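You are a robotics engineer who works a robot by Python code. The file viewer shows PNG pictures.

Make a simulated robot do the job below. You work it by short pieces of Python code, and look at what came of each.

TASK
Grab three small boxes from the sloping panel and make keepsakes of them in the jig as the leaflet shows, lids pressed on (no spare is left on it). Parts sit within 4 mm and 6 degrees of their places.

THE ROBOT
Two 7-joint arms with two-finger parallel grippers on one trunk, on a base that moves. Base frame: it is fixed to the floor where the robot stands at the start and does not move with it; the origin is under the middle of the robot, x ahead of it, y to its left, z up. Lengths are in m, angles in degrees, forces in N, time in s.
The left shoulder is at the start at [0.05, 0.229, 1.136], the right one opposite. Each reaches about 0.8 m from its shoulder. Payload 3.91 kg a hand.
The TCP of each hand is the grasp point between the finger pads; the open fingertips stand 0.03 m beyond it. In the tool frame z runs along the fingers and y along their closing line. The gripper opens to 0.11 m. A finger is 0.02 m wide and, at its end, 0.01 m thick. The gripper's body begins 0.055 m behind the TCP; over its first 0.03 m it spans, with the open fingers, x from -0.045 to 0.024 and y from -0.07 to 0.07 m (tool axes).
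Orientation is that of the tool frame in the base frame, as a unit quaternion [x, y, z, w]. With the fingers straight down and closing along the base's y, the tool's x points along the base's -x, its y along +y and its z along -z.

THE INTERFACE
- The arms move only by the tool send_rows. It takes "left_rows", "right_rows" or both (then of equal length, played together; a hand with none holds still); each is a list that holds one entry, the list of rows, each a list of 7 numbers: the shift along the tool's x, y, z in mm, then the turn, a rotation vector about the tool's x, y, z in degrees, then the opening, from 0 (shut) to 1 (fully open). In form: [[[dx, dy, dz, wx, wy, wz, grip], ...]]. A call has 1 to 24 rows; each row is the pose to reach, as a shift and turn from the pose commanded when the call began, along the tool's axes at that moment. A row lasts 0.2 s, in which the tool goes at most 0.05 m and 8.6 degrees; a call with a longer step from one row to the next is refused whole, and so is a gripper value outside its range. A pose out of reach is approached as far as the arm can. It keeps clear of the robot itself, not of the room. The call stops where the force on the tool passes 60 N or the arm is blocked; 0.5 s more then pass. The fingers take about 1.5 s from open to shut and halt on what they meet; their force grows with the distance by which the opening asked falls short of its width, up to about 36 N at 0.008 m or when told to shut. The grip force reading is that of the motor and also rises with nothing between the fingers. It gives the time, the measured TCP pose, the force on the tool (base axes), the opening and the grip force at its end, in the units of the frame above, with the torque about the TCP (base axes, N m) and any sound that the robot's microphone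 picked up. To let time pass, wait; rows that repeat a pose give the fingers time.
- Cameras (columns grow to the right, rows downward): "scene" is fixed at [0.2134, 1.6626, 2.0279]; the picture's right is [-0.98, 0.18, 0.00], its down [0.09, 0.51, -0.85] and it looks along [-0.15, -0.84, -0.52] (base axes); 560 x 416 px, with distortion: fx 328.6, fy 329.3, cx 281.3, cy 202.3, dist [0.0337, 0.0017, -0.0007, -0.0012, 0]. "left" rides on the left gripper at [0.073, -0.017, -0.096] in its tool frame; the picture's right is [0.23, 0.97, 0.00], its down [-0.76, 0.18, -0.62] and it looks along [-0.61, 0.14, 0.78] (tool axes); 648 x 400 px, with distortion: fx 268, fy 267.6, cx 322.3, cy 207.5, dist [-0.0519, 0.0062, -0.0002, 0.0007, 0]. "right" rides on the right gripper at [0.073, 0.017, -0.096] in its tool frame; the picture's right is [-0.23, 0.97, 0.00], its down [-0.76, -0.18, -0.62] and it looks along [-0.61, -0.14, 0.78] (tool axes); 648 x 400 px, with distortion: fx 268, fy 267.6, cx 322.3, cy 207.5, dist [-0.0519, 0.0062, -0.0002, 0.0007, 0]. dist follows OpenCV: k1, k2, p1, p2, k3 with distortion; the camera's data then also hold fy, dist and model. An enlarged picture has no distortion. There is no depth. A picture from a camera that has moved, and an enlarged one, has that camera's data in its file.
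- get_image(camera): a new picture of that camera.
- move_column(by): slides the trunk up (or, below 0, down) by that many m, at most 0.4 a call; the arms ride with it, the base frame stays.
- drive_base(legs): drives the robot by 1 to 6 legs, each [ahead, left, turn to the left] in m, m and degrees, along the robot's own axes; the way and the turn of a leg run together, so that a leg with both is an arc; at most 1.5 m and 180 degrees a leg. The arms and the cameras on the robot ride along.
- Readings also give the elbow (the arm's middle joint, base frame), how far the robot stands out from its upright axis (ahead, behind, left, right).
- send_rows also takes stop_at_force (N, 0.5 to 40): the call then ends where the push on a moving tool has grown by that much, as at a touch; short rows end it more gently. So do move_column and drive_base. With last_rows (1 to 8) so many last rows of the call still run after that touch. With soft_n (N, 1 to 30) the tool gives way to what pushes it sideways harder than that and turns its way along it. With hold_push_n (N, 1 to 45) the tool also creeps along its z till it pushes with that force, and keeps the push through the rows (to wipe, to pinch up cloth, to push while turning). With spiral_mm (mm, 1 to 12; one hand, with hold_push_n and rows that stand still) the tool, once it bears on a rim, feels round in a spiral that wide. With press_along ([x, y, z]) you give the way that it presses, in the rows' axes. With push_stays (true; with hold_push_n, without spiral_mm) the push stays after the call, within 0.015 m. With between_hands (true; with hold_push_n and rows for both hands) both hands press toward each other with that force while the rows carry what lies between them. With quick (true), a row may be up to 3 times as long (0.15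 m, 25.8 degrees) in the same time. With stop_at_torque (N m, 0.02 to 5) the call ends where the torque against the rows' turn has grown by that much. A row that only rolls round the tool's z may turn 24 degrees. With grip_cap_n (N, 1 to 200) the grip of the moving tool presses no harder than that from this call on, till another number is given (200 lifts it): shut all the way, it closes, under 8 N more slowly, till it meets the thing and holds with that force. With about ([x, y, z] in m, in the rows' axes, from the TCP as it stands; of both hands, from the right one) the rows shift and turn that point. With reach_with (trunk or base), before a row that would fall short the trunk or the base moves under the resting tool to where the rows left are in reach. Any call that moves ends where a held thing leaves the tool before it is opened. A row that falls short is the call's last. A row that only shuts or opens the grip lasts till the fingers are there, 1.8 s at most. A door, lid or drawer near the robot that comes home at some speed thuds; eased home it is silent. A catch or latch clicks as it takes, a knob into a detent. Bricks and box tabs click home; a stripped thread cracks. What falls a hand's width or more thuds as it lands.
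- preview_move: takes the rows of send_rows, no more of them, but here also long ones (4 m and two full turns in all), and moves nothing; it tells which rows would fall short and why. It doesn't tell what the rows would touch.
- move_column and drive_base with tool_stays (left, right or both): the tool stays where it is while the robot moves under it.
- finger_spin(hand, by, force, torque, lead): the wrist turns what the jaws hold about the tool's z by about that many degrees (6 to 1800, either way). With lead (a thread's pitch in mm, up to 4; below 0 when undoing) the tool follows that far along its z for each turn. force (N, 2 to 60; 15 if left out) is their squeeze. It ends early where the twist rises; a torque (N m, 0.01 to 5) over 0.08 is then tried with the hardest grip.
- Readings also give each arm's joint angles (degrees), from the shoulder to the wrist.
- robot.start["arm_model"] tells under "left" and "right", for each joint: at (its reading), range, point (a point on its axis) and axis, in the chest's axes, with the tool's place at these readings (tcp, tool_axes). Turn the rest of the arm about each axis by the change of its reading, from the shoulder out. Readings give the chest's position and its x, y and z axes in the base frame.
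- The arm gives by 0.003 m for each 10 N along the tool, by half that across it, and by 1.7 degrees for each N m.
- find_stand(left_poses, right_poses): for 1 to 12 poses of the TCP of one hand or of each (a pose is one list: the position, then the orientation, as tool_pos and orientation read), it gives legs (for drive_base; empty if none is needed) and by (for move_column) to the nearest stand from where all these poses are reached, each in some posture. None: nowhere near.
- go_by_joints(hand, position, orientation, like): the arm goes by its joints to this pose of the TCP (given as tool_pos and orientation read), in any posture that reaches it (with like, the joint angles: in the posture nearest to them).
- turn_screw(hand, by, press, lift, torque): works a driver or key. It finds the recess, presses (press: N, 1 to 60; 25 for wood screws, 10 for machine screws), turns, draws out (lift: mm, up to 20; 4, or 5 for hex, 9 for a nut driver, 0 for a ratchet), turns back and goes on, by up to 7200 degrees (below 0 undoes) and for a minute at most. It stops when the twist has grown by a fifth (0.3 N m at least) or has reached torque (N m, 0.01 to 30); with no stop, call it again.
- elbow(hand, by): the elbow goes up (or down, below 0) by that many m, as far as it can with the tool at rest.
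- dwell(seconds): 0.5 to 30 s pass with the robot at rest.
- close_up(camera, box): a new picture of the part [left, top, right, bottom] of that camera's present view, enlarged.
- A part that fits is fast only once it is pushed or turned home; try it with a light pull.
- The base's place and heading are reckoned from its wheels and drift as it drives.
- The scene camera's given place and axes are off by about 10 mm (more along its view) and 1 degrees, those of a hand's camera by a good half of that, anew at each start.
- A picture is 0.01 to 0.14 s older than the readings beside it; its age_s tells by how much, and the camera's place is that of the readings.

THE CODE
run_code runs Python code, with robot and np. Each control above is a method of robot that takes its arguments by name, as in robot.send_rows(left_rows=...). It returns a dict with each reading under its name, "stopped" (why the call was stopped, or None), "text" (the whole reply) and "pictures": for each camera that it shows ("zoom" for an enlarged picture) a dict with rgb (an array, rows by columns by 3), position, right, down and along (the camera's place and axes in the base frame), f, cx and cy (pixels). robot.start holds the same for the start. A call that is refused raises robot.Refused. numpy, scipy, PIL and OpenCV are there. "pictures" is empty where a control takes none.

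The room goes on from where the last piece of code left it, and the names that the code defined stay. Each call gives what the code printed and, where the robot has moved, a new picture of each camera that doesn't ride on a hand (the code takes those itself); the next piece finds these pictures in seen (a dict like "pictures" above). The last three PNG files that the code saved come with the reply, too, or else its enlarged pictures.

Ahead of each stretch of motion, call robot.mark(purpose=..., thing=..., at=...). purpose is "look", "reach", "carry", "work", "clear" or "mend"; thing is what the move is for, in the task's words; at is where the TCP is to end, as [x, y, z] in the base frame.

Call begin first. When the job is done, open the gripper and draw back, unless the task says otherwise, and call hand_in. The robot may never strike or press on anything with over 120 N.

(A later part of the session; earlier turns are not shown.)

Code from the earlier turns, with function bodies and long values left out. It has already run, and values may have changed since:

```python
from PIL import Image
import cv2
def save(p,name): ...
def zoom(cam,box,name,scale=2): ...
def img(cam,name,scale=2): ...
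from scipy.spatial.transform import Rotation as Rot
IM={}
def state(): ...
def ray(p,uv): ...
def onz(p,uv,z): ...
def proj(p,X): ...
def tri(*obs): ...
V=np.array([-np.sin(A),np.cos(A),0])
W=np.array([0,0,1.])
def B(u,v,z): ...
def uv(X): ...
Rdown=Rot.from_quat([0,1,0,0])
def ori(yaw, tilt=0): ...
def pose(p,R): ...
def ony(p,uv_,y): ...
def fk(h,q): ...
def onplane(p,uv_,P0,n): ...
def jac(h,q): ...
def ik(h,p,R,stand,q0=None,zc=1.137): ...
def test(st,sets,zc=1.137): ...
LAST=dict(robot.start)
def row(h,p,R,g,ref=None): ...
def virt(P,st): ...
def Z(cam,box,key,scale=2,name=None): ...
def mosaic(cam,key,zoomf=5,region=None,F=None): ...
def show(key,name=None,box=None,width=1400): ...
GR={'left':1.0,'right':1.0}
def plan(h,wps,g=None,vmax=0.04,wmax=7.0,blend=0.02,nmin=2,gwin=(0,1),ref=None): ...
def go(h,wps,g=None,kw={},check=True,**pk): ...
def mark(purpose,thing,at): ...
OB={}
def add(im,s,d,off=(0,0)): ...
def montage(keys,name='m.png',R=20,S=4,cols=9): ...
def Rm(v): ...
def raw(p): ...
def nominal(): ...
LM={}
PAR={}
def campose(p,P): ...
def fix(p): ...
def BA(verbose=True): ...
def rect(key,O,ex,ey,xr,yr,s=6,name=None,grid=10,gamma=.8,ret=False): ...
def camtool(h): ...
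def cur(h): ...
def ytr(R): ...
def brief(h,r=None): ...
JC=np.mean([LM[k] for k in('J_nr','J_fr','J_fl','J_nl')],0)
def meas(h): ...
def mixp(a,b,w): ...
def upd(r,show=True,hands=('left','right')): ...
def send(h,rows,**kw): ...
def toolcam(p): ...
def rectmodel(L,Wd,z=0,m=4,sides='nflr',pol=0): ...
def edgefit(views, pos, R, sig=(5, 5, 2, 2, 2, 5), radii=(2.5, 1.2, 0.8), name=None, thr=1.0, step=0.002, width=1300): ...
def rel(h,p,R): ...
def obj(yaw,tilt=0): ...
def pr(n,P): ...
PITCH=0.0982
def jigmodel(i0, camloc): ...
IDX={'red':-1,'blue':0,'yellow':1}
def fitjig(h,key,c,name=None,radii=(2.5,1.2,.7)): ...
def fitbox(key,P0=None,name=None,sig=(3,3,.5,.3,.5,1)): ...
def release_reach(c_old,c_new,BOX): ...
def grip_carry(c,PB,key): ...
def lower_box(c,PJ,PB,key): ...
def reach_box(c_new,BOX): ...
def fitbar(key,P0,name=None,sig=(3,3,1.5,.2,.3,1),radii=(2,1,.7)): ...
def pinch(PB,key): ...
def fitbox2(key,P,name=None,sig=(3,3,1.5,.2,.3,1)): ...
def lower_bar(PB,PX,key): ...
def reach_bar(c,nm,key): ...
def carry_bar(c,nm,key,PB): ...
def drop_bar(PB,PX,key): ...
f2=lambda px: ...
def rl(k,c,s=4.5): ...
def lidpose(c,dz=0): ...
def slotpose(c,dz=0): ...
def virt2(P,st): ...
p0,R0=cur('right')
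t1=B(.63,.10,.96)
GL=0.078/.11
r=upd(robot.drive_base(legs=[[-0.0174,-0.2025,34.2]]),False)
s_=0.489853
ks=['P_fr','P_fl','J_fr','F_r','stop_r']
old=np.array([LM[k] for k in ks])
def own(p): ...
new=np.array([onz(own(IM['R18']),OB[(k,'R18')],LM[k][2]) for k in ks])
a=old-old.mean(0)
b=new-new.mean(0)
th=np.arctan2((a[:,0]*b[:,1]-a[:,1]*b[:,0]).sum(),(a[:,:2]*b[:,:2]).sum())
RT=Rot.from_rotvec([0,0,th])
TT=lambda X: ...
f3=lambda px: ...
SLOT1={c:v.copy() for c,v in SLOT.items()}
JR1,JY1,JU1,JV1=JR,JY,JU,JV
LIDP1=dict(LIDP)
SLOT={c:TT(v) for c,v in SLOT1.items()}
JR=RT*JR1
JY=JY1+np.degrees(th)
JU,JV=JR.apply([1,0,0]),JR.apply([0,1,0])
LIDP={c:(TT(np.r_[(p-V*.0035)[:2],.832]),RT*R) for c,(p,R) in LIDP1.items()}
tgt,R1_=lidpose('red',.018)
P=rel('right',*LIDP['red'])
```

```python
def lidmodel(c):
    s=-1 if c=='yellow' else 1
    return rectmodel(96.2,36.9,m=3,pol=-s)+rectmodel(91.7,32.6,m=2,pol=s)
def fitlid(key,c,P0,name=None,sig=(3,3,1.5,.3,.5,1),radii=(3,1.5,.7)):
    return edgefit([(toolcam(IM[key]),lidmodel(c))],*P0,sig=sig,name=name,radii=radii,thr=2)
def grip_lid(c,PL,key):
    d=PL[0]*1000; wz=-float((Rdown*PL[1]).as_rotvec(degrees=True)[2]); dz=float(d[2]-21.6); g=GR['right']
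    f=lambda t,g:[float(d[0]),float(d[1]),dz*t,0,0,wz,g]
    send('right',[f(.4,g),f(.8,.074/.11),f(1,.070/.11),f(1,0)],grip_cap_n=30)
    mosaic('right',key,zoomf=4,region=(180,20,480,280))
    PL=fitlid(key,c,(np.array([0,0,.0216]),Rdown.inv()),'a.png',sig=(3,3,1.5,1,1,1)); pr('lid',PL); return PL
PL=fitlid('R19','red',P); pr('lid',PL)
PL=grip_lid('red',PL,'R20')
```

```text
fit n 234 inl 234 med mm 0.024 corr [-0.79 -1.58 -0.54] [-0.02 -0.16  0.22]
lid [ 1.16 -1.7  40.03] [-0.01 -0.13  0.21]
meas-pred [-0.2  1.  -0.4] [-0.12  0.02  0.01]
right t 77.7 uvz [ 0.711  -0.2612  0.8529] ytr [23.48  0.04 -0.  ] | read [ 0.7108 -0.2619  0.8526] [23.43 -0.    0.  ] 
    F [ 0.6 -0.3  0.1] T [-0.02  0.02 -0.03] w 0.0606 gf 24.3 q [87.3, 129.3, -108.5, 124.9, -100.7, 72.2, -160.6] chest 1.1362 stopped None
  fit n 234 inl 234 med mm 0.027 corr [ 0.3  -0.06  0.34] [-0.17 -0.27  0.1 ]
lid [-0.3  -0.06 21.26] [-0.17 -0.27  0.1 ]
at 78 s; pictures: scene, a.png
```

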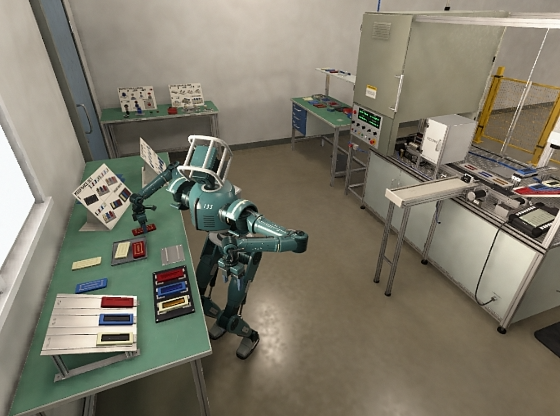

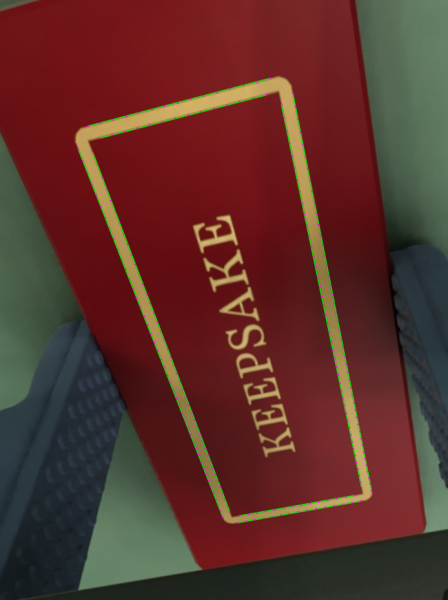

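```python
OFF={}
for c,key,x0 in(('red','R7',(-.76,.24,31.3)),('blue','R12',(1.07,.53,30.0)),('yellow','R17',(.54,.57,30.3))):
    p=toolcam(IM[key]); PX=edgefit([(p,rectmodel(98.7,35.7))],np.array(x0)/1000,Rdown.inv(),sig=(2,2,1,.2,.2,1),radii=(1.2,.7))
    P=(PX[0]+[0,0,.0099],PX[1]); cl=P[1].inv().apply(p['position']-P[0])*1000
    PJ=edgefit([(p,jigmodel(IDX[c],cl))],*P,sig=(2,2,1,.2,.2,1),radii=(2,1.2,.7),thr=6)
    OFF[c]=(PJ[1].inv().apply(PX[0]-PJ[0]),PJ[1].inv()*PX[1]); print(c,OFF[c][0]*1000,OFF[c][1].as_rotvec(degrees=True))
def carry_lid(c,vias,key,PL):
    p0,R0=cur('right'); tgt=SLOT[c]+JR.apply(OFF[c][0]*[1,1,0])+JU*PL[0][0]+W*(PL[0][2]+.011)
    mark('carry',c+' lid',tgt)
    go('right',[(np.r_[p0[:2],.93],R0)]+vias+[(np.r_[tgt[:2],.935],ori(JY)),(tgt+W*.009,ori(JY))],blend=.035,vmax=.04)
    return look_lid(c,key,PL)
def look_lid(c,key,PL,sig=(1,1,1,.5,2,1)):
    mosaic('right',key,zoomf=4,region=(0,0,648,280))
    PL=fitlid(key,c,PL,sig=sig,radii=(2,1.2,.7)); pr('lid',PL)
    PJ=fitjig('right',key,c,'a.png'); pr('jig',PJ)
    PX=(PJ[0]+PJ[1].apply(np.r_[OFF[c][0][:2],.0099]),PJ[1]*Rot.from_rotvec(OFF[c][1].as_rotvec()*[0,0,1])); pr('box',PX)
    print('lid on box',(PX[1].inv().apply(PL[0]-PX[0])*1000).round(2),(PX[1].inv()*PL[1]).as_rotvec(degrees=True).round(2))
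    m=proj(dict(IM['s_jig'],f=328.6,cx=281.3,cy=202.3),SLOT1[c]); Z('scene',[m[0]-26,m[1]-22,m[0]+26,m[1]+16],'s'+key,name='b.png'); fix(IM['s'+key])
    return PL,PX
PL,PX=carry_lid('red',[(B(.72,-.04,.935),ori(18))],'R21',PL)
```

```text
fit n 78 inl 72 med mm 0.059 corr [ 0.09 -0.14 -0.2 ] [ 0.   -0.09 -0.25]
  fit n 52 inl 50 med mm 0.075 corr [ 0.56 -0.29  0.01] [-0.11  0.2  -0.02]
red [-0.5791  0.2702  9.8883] [ 0.109  -0.196   0.0213]
  fit n 86 inl 78 med mm 0.019 corr [ 0.02 -0.08 -0.17] [-0.01  0.02  0.21]
  fit n 48 inl 36 med mm 0.028 corr [-0.67  0.29  0.58] [ 0.03 -0.04 -0.22]
blue [ 0.672  -0.2863  9.3157] [-0.0342  0.0414  0.2159]
  fit n 80 inl 78 med mm 0.022 corr [ 0.04 -0.12 -0.24] [-0.01  0.   -0.47]
  fit n 40 inl 38 med mm 0.038 corr [-0.52  0.71  0.82] [-0.01 -0.12 -0.02]
yellow [ 0.5435 -0.7161  9.0788] [0.0064 0.1218 0.0194]
meas-pred [-3.6  3.2  0.3] [-0.25 -0.03 -0.01]
right t 81.8 uvz [0.5895 0.2338 0.8882] ytr [11.14 -0.03 -0.01] | read [0.5894 0.2334 0.8885] [11.14 -0.11  0.01] 
    F [ 0.8 -1.   0.1] T [-0.02  0.01  0.  ] w 0.0603 gf 28.4 q [83.9, 24.8, -94.6, 118.8, -98.3, 86.4, -50.9] chest 1.1316 stopped None
  fit n 234 inl 234 med mm 0.028 corr [0.05 0.02 0.03] [0.   0.05 0.  ]
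lid [-0.35 -0.05 21.23] [-0.16 -0.21  0.1 ]
  fit n 76 inl 57 med mm 0.063 corr [ 2.27  1.83 -0.75] [-0.09  0.42  0.56]
jig [-6.76 -1.66 52.99] [-0.07  0.39  0.81]
box [-6.24 -1.39 43.08] [-0.07  0.39  0.83]
lid on box [-6.02  1.4  21.82] [-0.09 -0.6  -0.73]
at 82 s; pictures: scene, a.png, b.png
```

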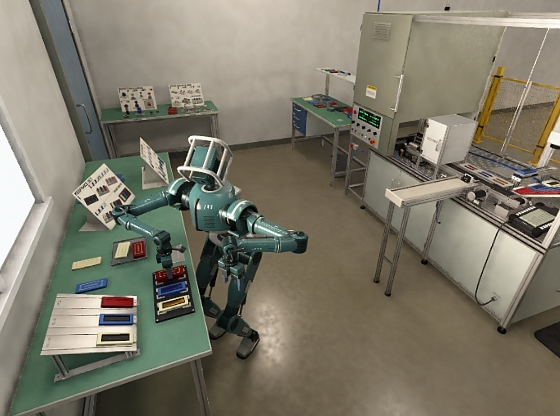

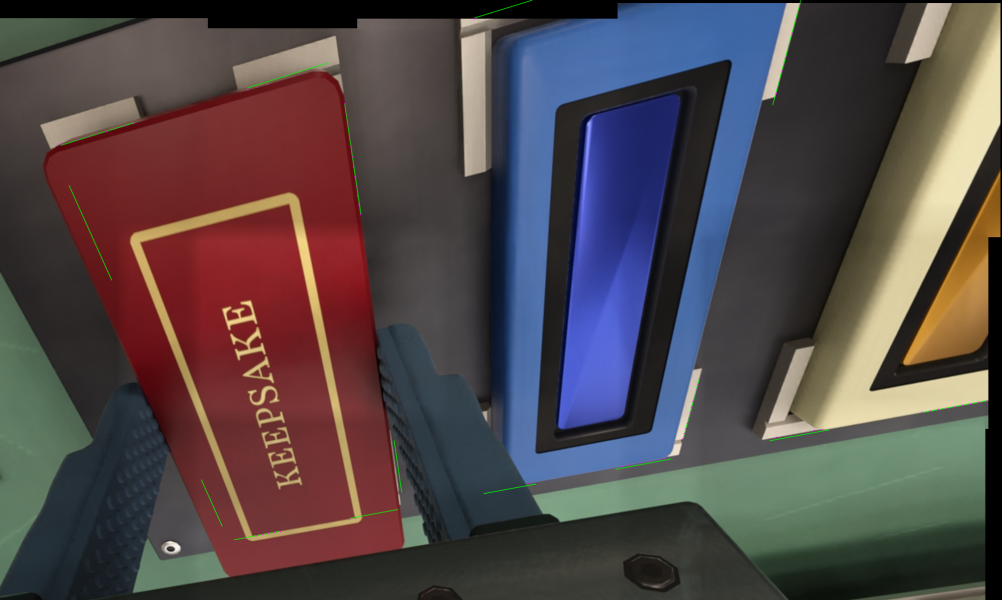

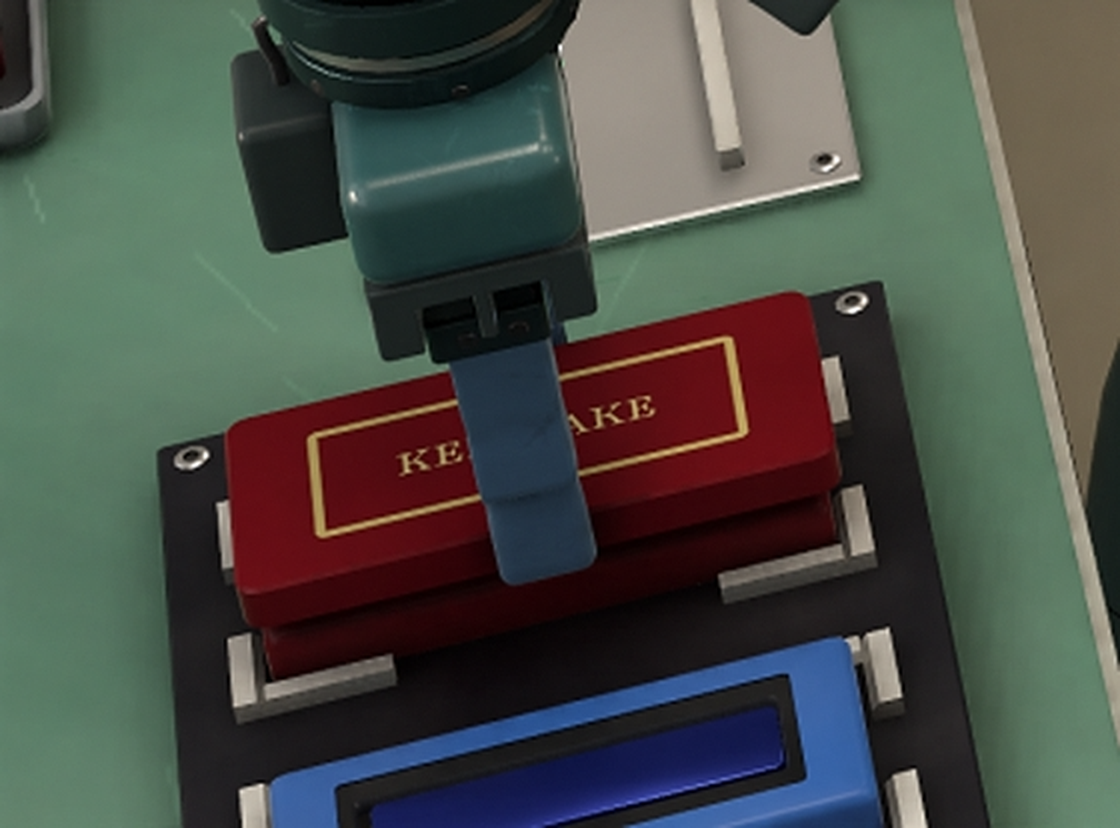

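```python
LIDDED=set()
def jigmodel2(c,cl):
    segs=[(a,b,-1) for a,b,_ in jigmodel(IDX[c],cl)]
    out=[]
    for a,b,pol in segs:
        # polarity is reckoned away from the origin: flip for side edges that face it
        if abs(a[1]-b[1])<1e-9:
            cc=round(a[1]/PITCH)*PITCH
            if np.sign(a[1]-cc)!=np.sign(a[1]): pol=1
        out.append((a,b,pol))
    for c2 in IDX:
        if c2!=c and c2 not in LIDDED:
            o=np.r_[OFF[c2][0][:2],.0097]+[0,(IDX[c2]-IDX[c])*PITCH,0]
            out+=[(a+o,b+o,0) for a,b,_ in rectmodel(98.7,35.7,sides='nf')]
    return out
def occl(p,PL):
    m=np.zeros(p['rgb'].shape[:2],np.uint8); w=LAST['right_grip_width']/2
    boxes=[PL[0]+PL[1].apply([[x,y,z] for x in(-.067,.067) for y in(-.031,.031) for z in(0,-.011)])]
    for s in(-1,1): boxes.append(np.array([[x,s*y,z] for x in(-.012,.012) for y in(w,w+.016) for z in(.03,-.03)]))
    for b in boxes: cv2.fillConvexPoly(m,cv2.convexHull(proj(p,b).astype(np.int32)),1)
    m[p['rgb'].sum(2)==0]=1; return cv2.dilate(m,np.ones((7,7),np.uint8))
def fitjig2(key,c,PL,name=None):
    p=toolcam(IM[key]); P=rel('right',np.r_[SLOT[c][:2],JC[2]+.0045],JR); cl=P[1].inv().apply(p['position']-P[0])*1000; m=occl(p,PL); segs=[]
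    for a,b,pol in jigmodel2(c,cl):
        for i in range(3):
            a2,b2=a+(b-a)*i/3,a+(b-a)*(i+.9)/3; q=proj(p,P[0]+P[1].apply([a2,b2])).astype(int)
            if (q>=0).all() and (q<m.shape[::-1]).all(): segs.append((a2,b2,pol))
    g=cv2.GaussianBlur(p['rgb'].mean(2).astype(np.float32),(0,0),2.5); gx,gy=cv2.Sobel(g,-1,1,0),cv2.Sobel(g,-1,0,1); gx[m>0]=0; gy[m>0]=0
    X=np.array([(a+b)/2 for a,b,_ in segs]); pol=np.array([s[2] for s in segs]); Xw=P[0]+P[1].apply(X)
    t=proj(p,P[0]+P[1].apply([s[1] for s in segs]))-proj(p,Xw); n=np.c_[-t[:,1],t[:,0]]/np.linalg.norm(t,axis=1)[:,None]; n*=np.sign(((proj(p,Xw)-proj(p,P[0]))*n).sum(1))[:,None]
    best=[]
    for d in np.mgrid[-7:7.1:.4,-6:6.1:.4,-3:3.1:.5].reshape(3,-1).T:
        q=np.clip(proj(p,Xw+d/1000).astype(int),0,np.array(m.shape[::-1])-1); e=gx[q[:,1],q[:,0]]*n[:,0]+gy[q[:,1],q[:,0]]*n[:,1]
        best.append((np.sqrt(np.where(pol==0,abs(e),np.maximum(e*pol,0))).sum(),*d))
    b=max(best); print('  coarse',np.round(b,1)); P=(P[0]+np.array(b[1:])/1000,P[1])
    segs=[s for s in segs if (lambda q:(q>=0).all() and (q<m.shape[::-1]).all() and not m[q[:,1],q[:,0]].any())(proj(p,P[0]+P[1].apply([s[0],s[1]])).astype(int))]
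    return edgefit([(p,segs)],*P,sig=(3,3,1.5,.2,.2,.5),radii=(1.2,.8,.6),thr=4,name=name)
def look_lid(c,key,PL,sig=(1,1,1,.5,2,1),new=True):
    if new: mosaic('right',key,zoomf=4,region=(0,0,648,280))
    PL=fitlid(key,c,PL,sig=sig,radii=(2,1.2,.7)); pr('lid',PL)
    PJ=fitjig2(key,c,PL,'a.png'); pr('jig',PJ)
    PX=(PJ[0]+PJ[1].apply(np.r_[OFF[c][0][:2],.0097]),PJ[1]*Rot.from_rotvec(OFF[c][1].as_rotvec()*[0,0,1])); pr('box',PX)
    lo=PX[1].inv().apply(PL[0]-PX[0]); print('lid on box',(lo*1000).round(2),(PX[1].inv()*PL[1]).as_rotvec(degrees=True).round(2))
    m=proj(dict(IM['s_jig'],f=328.6,cx=281.3,cy=202.3),SLOT1[c]); Z('scene',[m[0]-26,m[1]-22,m[0]+26,m[1]+16],'s'+key,name='b.png'); fix(IM['s'+key])
    o=SLOT1[c]+JR1.apply(OFF[c][0]*[1,1,0]); Ps=edgefit([(IM['s'+key],lidmodel(c))],o+JR1.apply(lo),JR1,sig=(3,3,.05,.05,.5,.3),radii=(3,1.5,1),thr=1)
    print('scene says',(JR1.inv().apply(Ps[0]-o)*1000).round(2))
    return PL,PX
PL,PX=look_lid('red','R21',PL,new=False)
```

```text
fit n 234 inl 234 med mm 0.025 corr [-0. -0. -0.] [ 0. -0. -0.]
lid [-0.34 -0.05 21.23] [-0.16 -0.22  0.1 ]
  coarse [297.1   2.2   0.4   0. ]
  fit n 86 inl 82 med mm 0.059 corr [-0.24  0.21  0.13] [-0.09 -0.05 -0.01]
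jig [-2.05 -2.89 51.11] [-0.08 -0.09  0.24]
box [-1.45 -2.61 41.41] [-0.08 -0.09  0.26]
lid on box [-1.07  2.54 20.19] [-0.08 -0.13 -0.16]
  fit n 202 inl 198 med mm 0.067 corr [0.3  0.05 0.  ] [-0.01  0.05  0.06]
scene says [-0.77  2.6  20.19]
at 82 s; pictures: a.png, b.png
```

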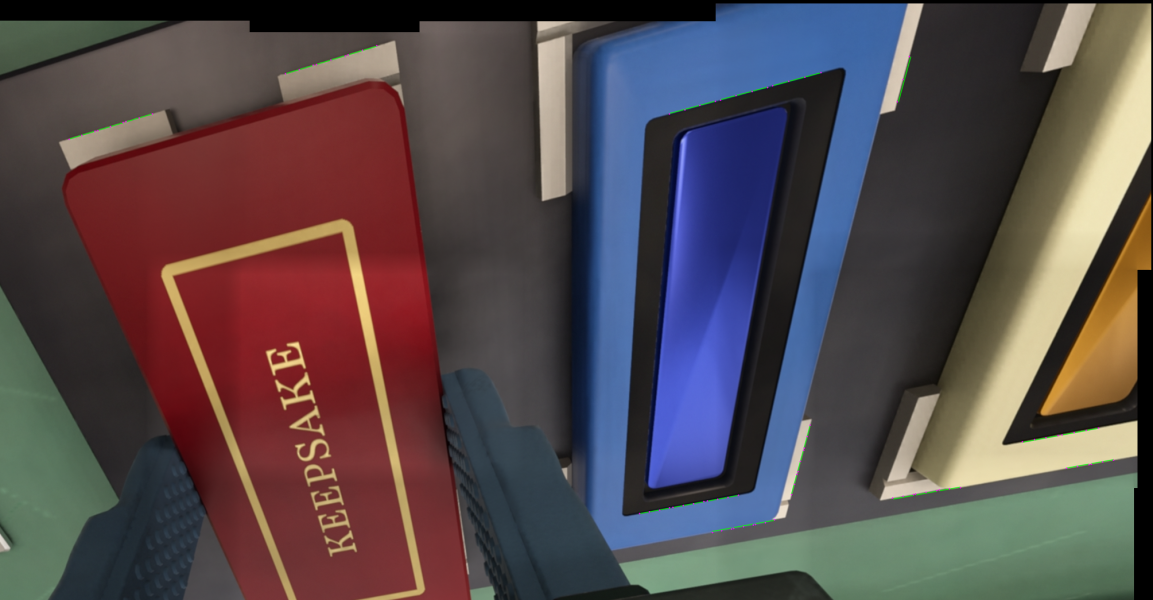

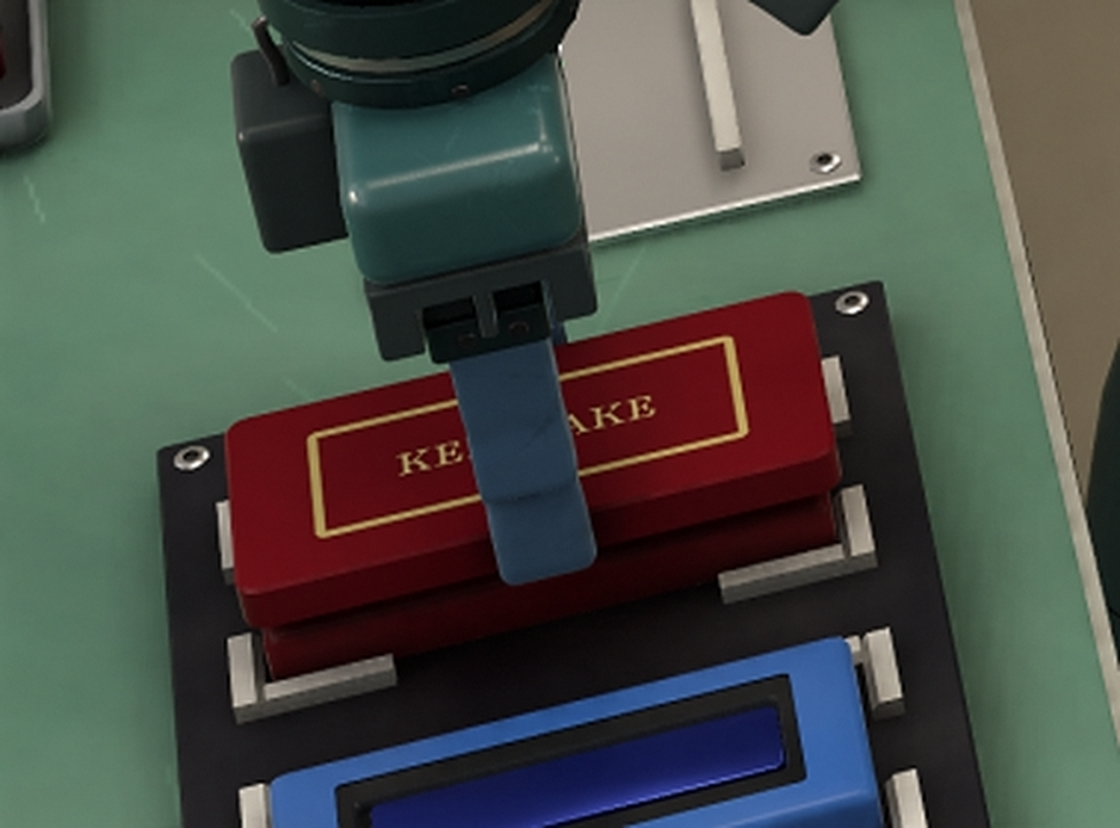

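```python
def corr(PL,PX,h):
    w=(PX[1]*PL[1].inv()).as_rotvec(degrees=True); dR=Rot.from_rotvec(w,degrees=True)
    d=(PX[0]+PX[1].apply([0,0,h/1000])-dR.apply(PL[0]))*1000; print('corr',d,w); return d,w
def rw(*a): return [float(x) for x in np.r_[a]]
d,w=corr(PL,PX,12.5)
send('right',[rw(d[:2]*.8,d[2]*.45,w*.8,0),rw(d[:2],d[2]*.85,w,0),rw(d,w,0)])
PL,PX=look_lid('red','R22',PL)
```

```text
corr [-1.1373 -2.5759  7.6808] [-0.0772  0.1296 -0.1611]
meas-pred [ 2.6 -2.2  1.1] [0.36 0.14 0.03]
right t 82.5 uvz [0.5932 0.229  0.8816] ytr [11.66 -0.02  0.1 ] | read [0.5936 0.2292 0.8814] [11.71 -0.1   0.13] 
    F [ 0.4 -0.3  0. ] T [ 0.01 -0.01 -0.01] w 0.0603 gf 28.7 q [83.2, 25.8, -95.4, 119.3, -99.5, 85.7, -51.8] chest 1.1316 stopped None
  fit n 234 inl 234 med mm 0.027 corr [ 0.01  0.   -0.  ] [ 0. -0.  0.]
lid [-0.35 -0.05 21.23] [-0.16 -0.22  0.1 ]
  coarse [248.5   1.    0.8  -0.5]
  fit n 76 inl 67 med mm 0.072 corr [-0.24  0.05 -0.15] [-0.13 -0.06 -0.13]
jig [ 0.44  2.06 44.29] [-0.23 -0.08 -0.39]
box [ 1.03  2.38 34.59] [-0.23 -0.08 -0.37]
lid on box [ 1.41 -2.47 13.35] [ 0.07 -0.14  0.47]
  fit n 200 inl 196 med mm 0.068 corr [-0.19  0.66  0.  ] [-0.01  0.26  0.22]
scene says [ 1.23 -1.81 13.35]
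at 83 s; pictures: scene, a.png, b.png
```

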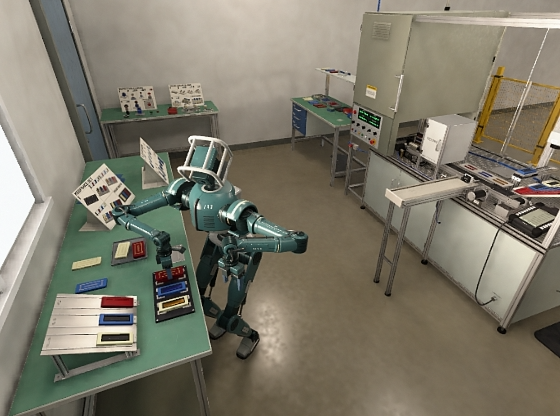

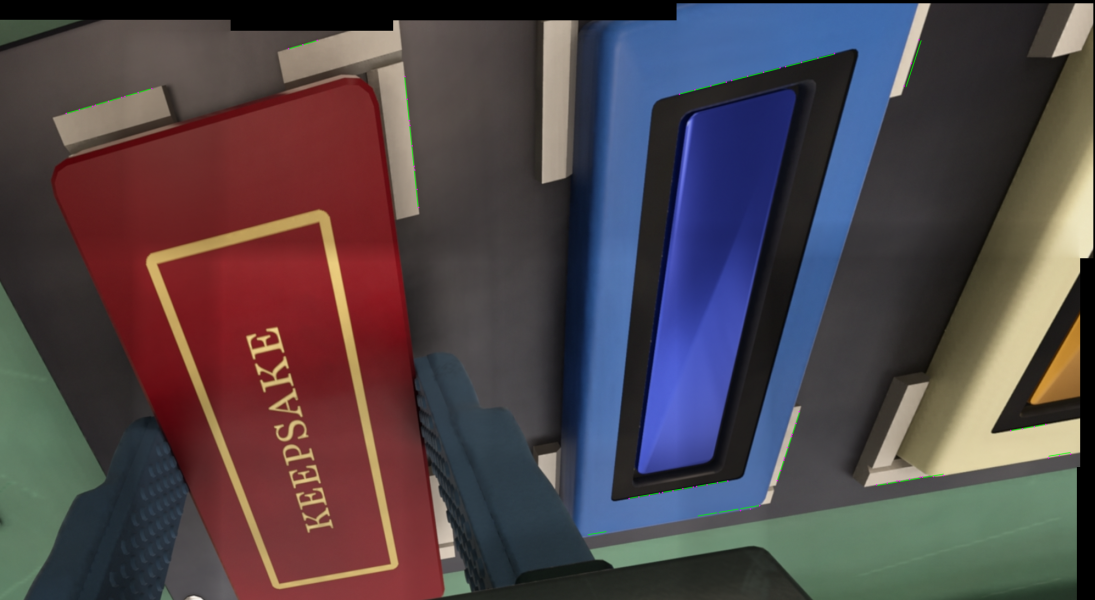

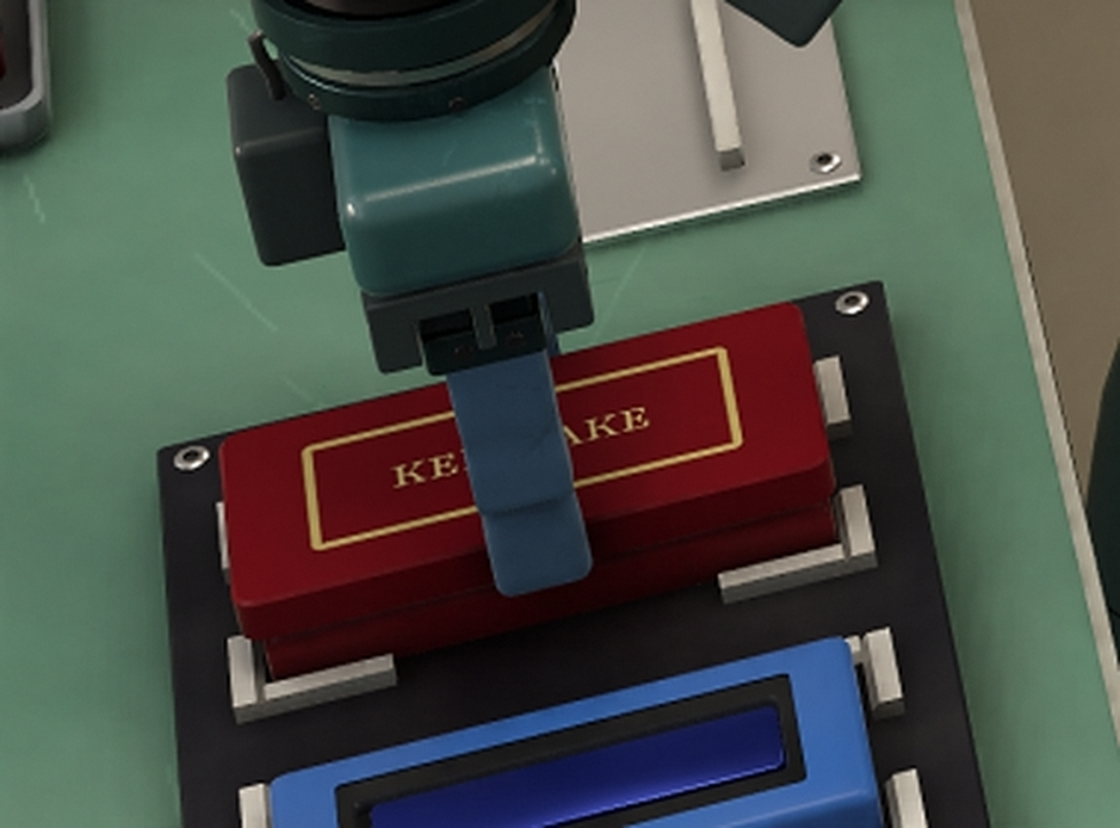

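```python
d=np.array([1.3,2.1,1.6]); w=np.array([0,0,.4])
send('right',[rw(d*t,w*t,0) for t in(.25,.5,.72,.9,1)])
PL,PX=look_lid('red','R23',PL)
```

```text
meas-pred [-0.8 -0.7 -1.7] [-0.09 -0.06 -0.09]
right t 83.8 uvz [0.591  0.2303 0.8783] ytr [11.17 -0.08  0.  ] | read [0.5915 0.2301 0.8787] [11.14 -0.11  0.01] 
    F [0.  0.1 0.2] T [ 0.02 -0.01  0.  ] w 0.0603 gf 28.2 q [82.8, 25.3, -95.6, 119.0, -99.9, 85.6, -51.0] chest 1.1315 stopped None
  fit n 234 inl 234 med mm 0.025 corr [-0.  0. -0.] [ 0.   -0.01 -0.  ]
lid [-0.35 -0.04 21.23] [-0.16 -0.22  0.1 ]
  coarse [265.7   1.8   0.    0. ]
  fit n 76 inl 72 med mm 0.071 corr [-0.03  0.37  0.08] [-0.17 -0.01 -0.1 ]
jig [-1.16  0.31 41.29] [-0.17 -0.09  0.12]
box [-0.57  0.61 31.59] [-0.17 -0.09  0.14]
lid on box [-0.2  -0.68 10.36] [ 0.02 -0.14 -0.04]
  fit n 200 inl 196 med mm 0.064 corr [-0.07  0.63  0.  ] [-0.01 -0.06 -0.01]
scene says [-0.27 -0.06 10.36]
at 84 s; pictures: scene, a.png, b.png
```

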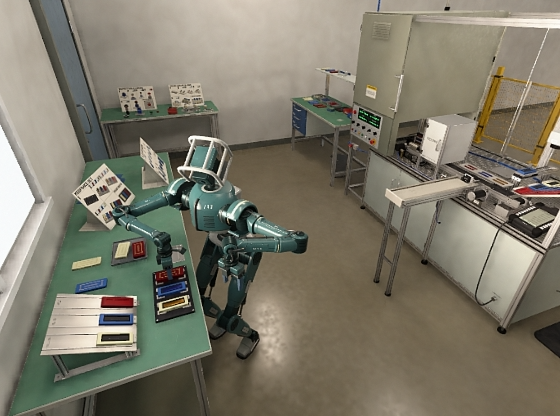

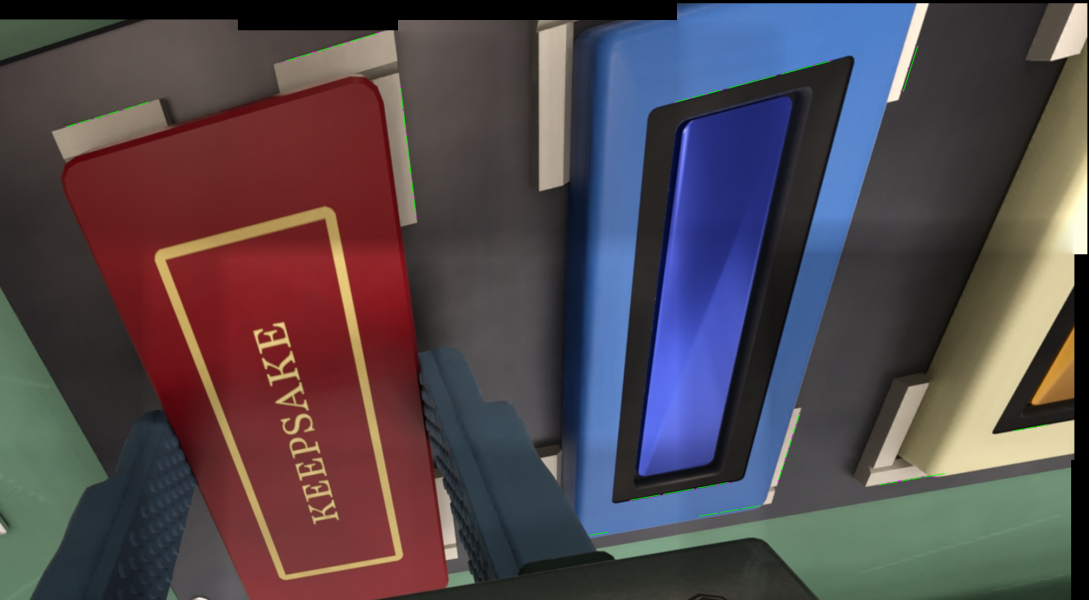

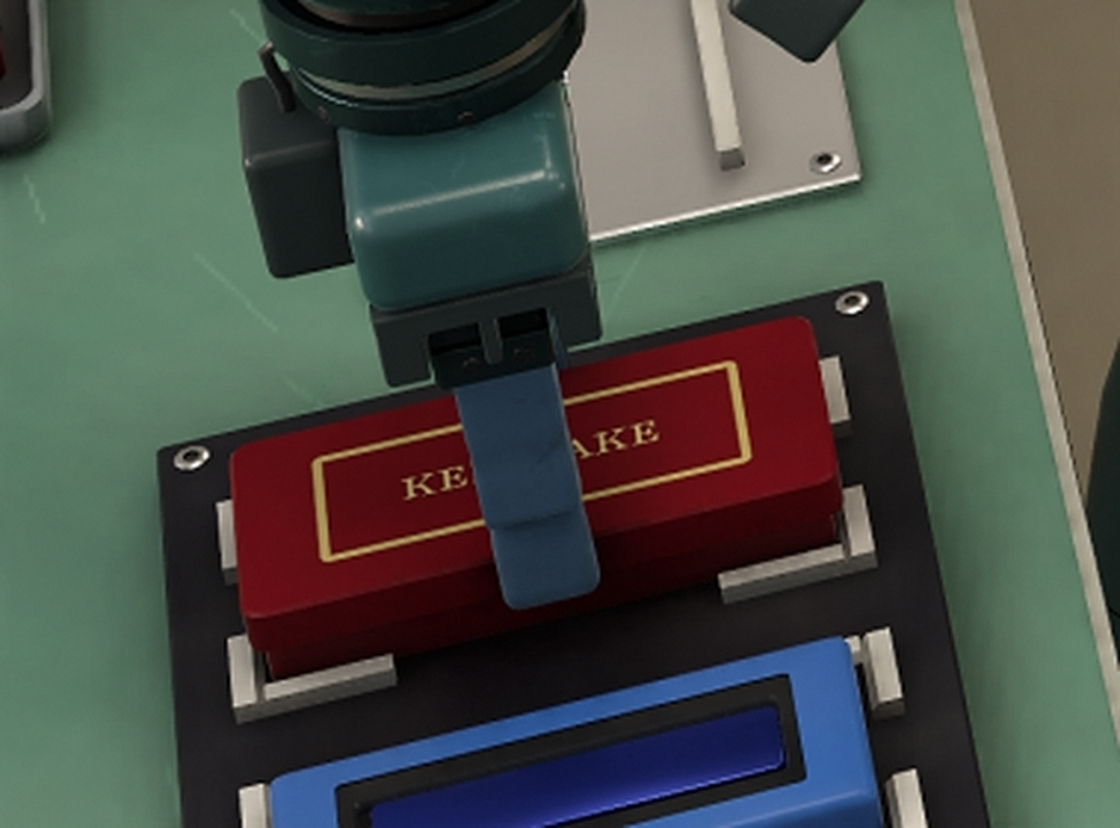

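```python
mark('work','red lid',SLOT['red']+W*.023)
send('right',[rw(0,.3,z,0,0,0,0) for z in(1.2,2.6,4,5.5,7,8.2,9,9)],stop_at_force=28)
PL,PX=look_lid('red','R24',PL)
```

```text
meas-pred [ 1.1 -0.7  1.5] [-0.23  0.17  0.08]
right t 85.8 uvz [0.5916 0.2303 0.8701] ytr [11.05  0.01  0.04] | read [0.5912 0.2293 0.8713] [10.91  0.13  0.1 ] 
    F [1.2 1.8 3.2] T [ 0.03  0.01 -0.1 ] w 0.0603 gf 28.2 q [82.1, 25.6, -96.3, 118.8, -101.1, 84.9, -51.1] chest 1.1316 stopped None
   >> heard: snap
  fit n 234 inl 234 med mm 0.027 corr [0.   0.01 0.  ] [ 0. -0.  0.]
lid [-0.35 -0.03 21.23] [-0.15 -0.23  0.1 ]
  coarse [216.1   2.6   0.8   1. ]
  fit n 67 inl 64 med mm 0.05 corr [ 0.05  0.16 -0.08] [-0.19  0.   -0.02]
jig [ 0.18  0.92 34.19] [-0.24  0.01  0.31]
box [ 0.76  1.23 24.49] [-0.24  0.01  0.33]
lid on box [ 1.1  -1.28  3.25] [ 0.08 -0.24 -0.23]
  fit n 201 inl 197 med mm 0.065 corr [-0.16  1.1   0.  ] [ 0.   -0.09 -0.07]
scene says [ 0.95 -0.18  3.25]
at 86 s; pictures: scene, a.png, b.png
```

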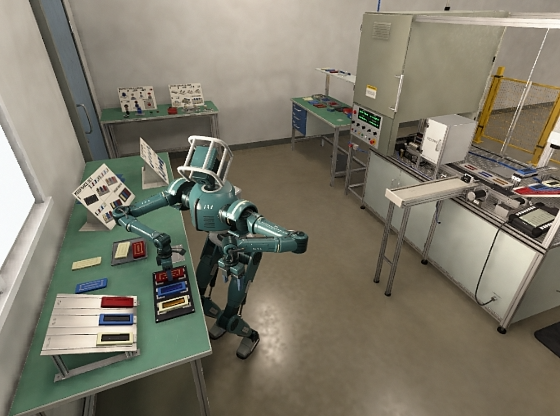

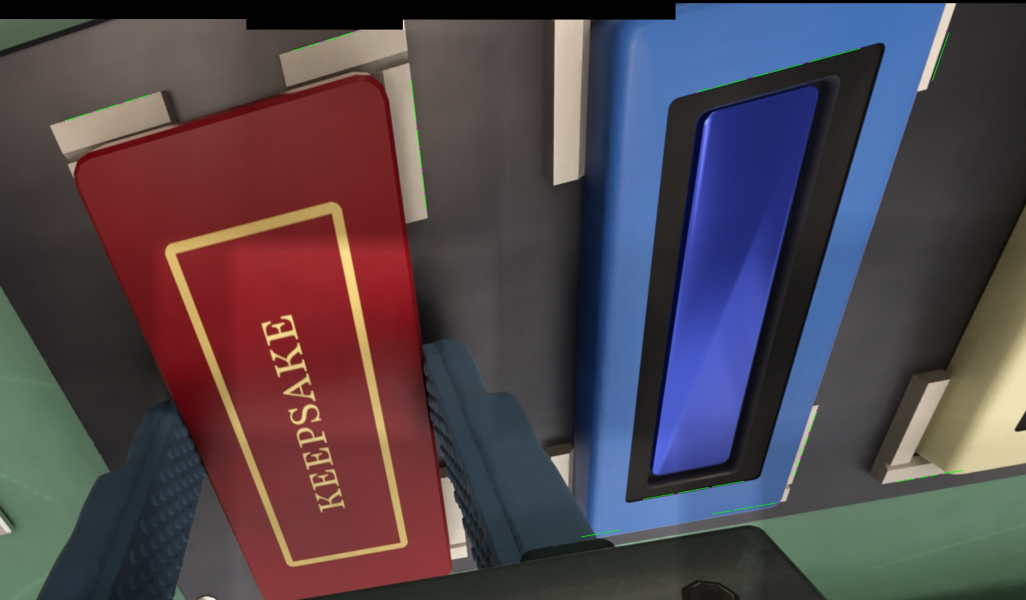

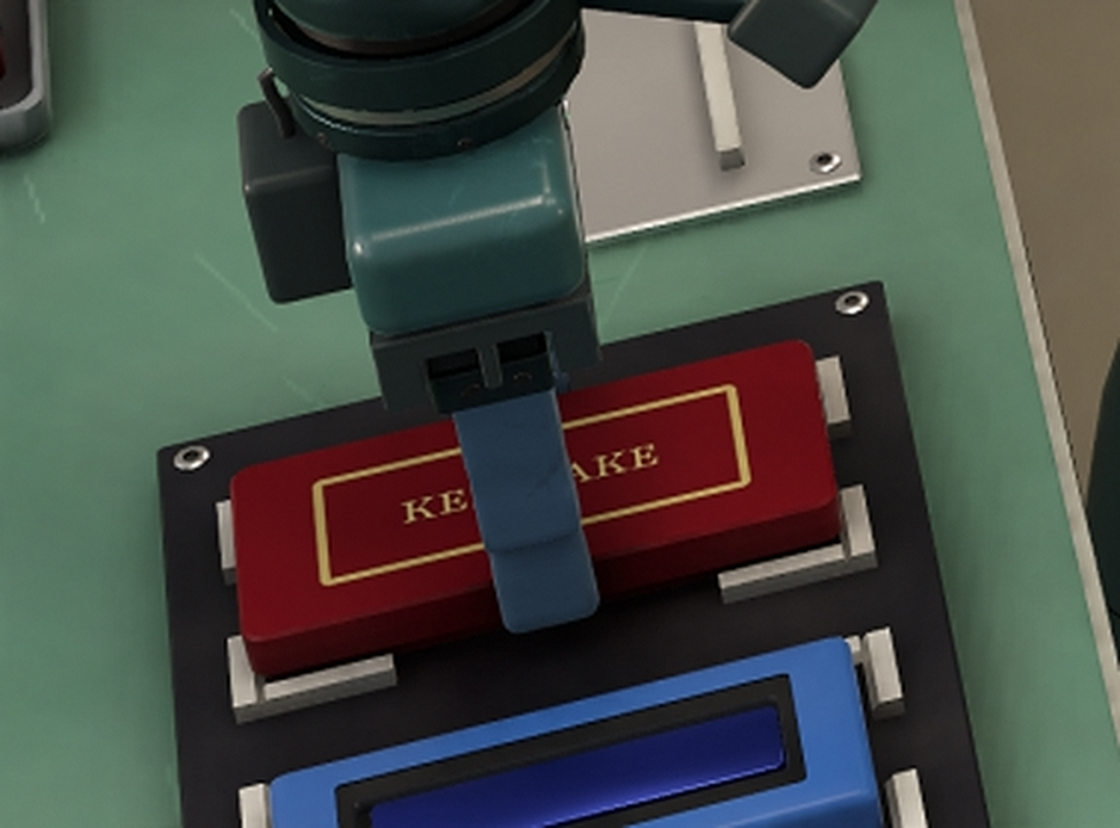

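```python
send('right',[rw(0,.4,z,0,0,0,0) for z in(2,4,5.5,5.5)])
PL,PX=look_lid('red','R25',PL)
```

```text
meas-pred [ 0.5 -0.6  6.1] [-0.04  0.09 -0.06]
right t 86.7 uvz [0.5921 0.2301 0.8706] ytr [11.01  0.09 -0.02] | read [0.5911 0.2294 0.8711] [11.02  0.11 -0.01] 
    F [-0.6 -1.5 15.9] T [-0.1   0.04 -0.04] w 0.0603 gf 28.3 q [82.0, 25.4, -96.3, 118.5, -101.1, 85.0, -51.3] chest 1.1318 stopped None
  fit n 234 inl 234 med mm 0.031 corr [-0.01 -0.01  0.01] [-0.01  0.01 -0.  ]
lid [-0.34 -0.05 21.22] [-0.16 -0.22  0.1 ]
  coarse [212.8   1.8   0.8   0.5]
  fit n 67 inl 63 med mm 0.049 corr [-0.16 -0.16  0.11] [-0.17 -0.01 -0.09]
jig [ 0.16  0.84 34.05] [-0.14  0.08  0.28]
box [ 0.72  1.13 24.35] [-0.14  0.08  0.3 ]
lid on box [ 1.05 -1.2   3.13] [-0.02 -0.3  -0.21]
  fit n 198 inl 197 med mm 0.066 corr [-0.16  1.12  0.  ] [-0.01 -0.13 -0.06]
scene says [ 0.89 -0.08  3.13]
at 87 s; pictures: scene, a.png, b.png
```

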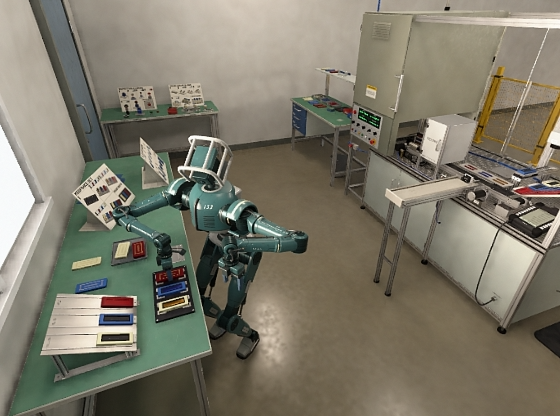

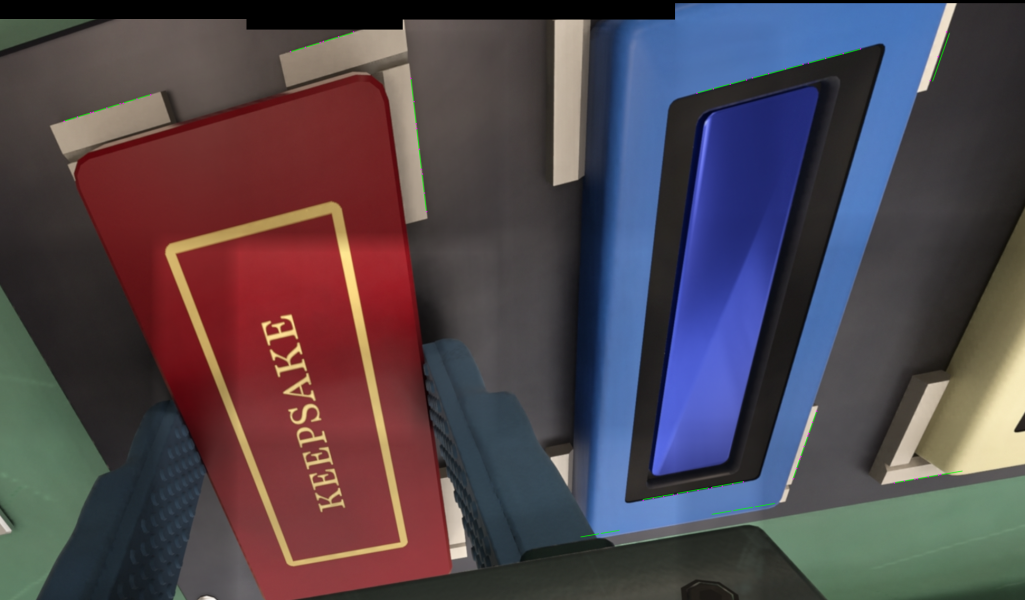

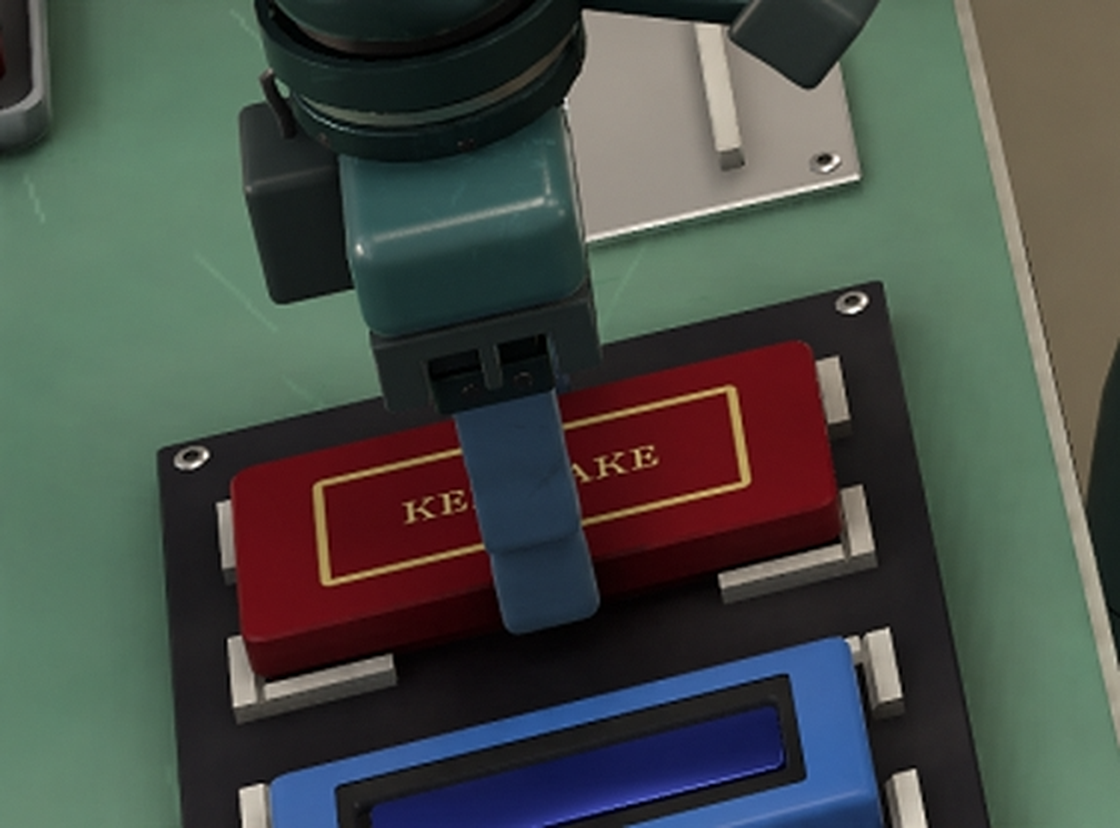

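```python
send('right',[rw(0,0,z,0,0,0,0) for z in(-3.5,-7,-9,-10)])
PL,PX=look_lid('red','R26',PL)
def side(keys,c):
    o=SLOT1[c]+JV1*.0272
    Image.fromarray(np.vstack([rect(k,o,-JU1,-W,(-80,80),(-22,26),s=8,gamma=.5) for k in keys])).save('c.png')
side(['sR25','sR26'],'red')
```

```text
meas-pred [ 0.7 -0.2 -6.6] [ 0.18 -0.13  0.02]
right t 87.7 uvz [0.5928 0.2298 0.874 ] ytr [11.2  -0.04 -0.  ] | read [0.592  0.2295 0.8735] [11.25 -0.11  0.01] 
    F [-0.5  0.5 -0.5] T [-0.01 -0.06 -0.03] w 0.0603 gf 27.9 q [82.4, 25.5, -96.0, 118.8, -100.6, 85.2, -51.3] chest 1.1315 stopped None
  fit n 234 inl 234 med mm 0.026 corr [ 0.    0.01 -0.01] [-0. -0. -0.]
lid [-0.35 -0.04 21.23] [-0.16 -0.22  0.1 ]
  coarse [217.5   1.4   0.4   0. ]
  fit n 73 inl 68 med mm 0.061 corr [0.07 0.22 0.08] [-0.16 -0.02 -0.04]
jig [ 0.14  1.05 37.  ] [-0.16 -0.05  0.15]
box [ 0.72  1.35 27.3 ] [-0.16 -0.05  0.17]
lid on box [ 1.07 -1.41  6.06] [ 0.   -0.17 -0.07]
  fit n 199 inl 199 med mm 0.066 corr [-0.14  1.49  0.  ] [-0.   -0.03 -0.04]
scene says [0.93 0.08 6.06]
at 88 s; pictures: scene, a.png, b.png, c.png
```

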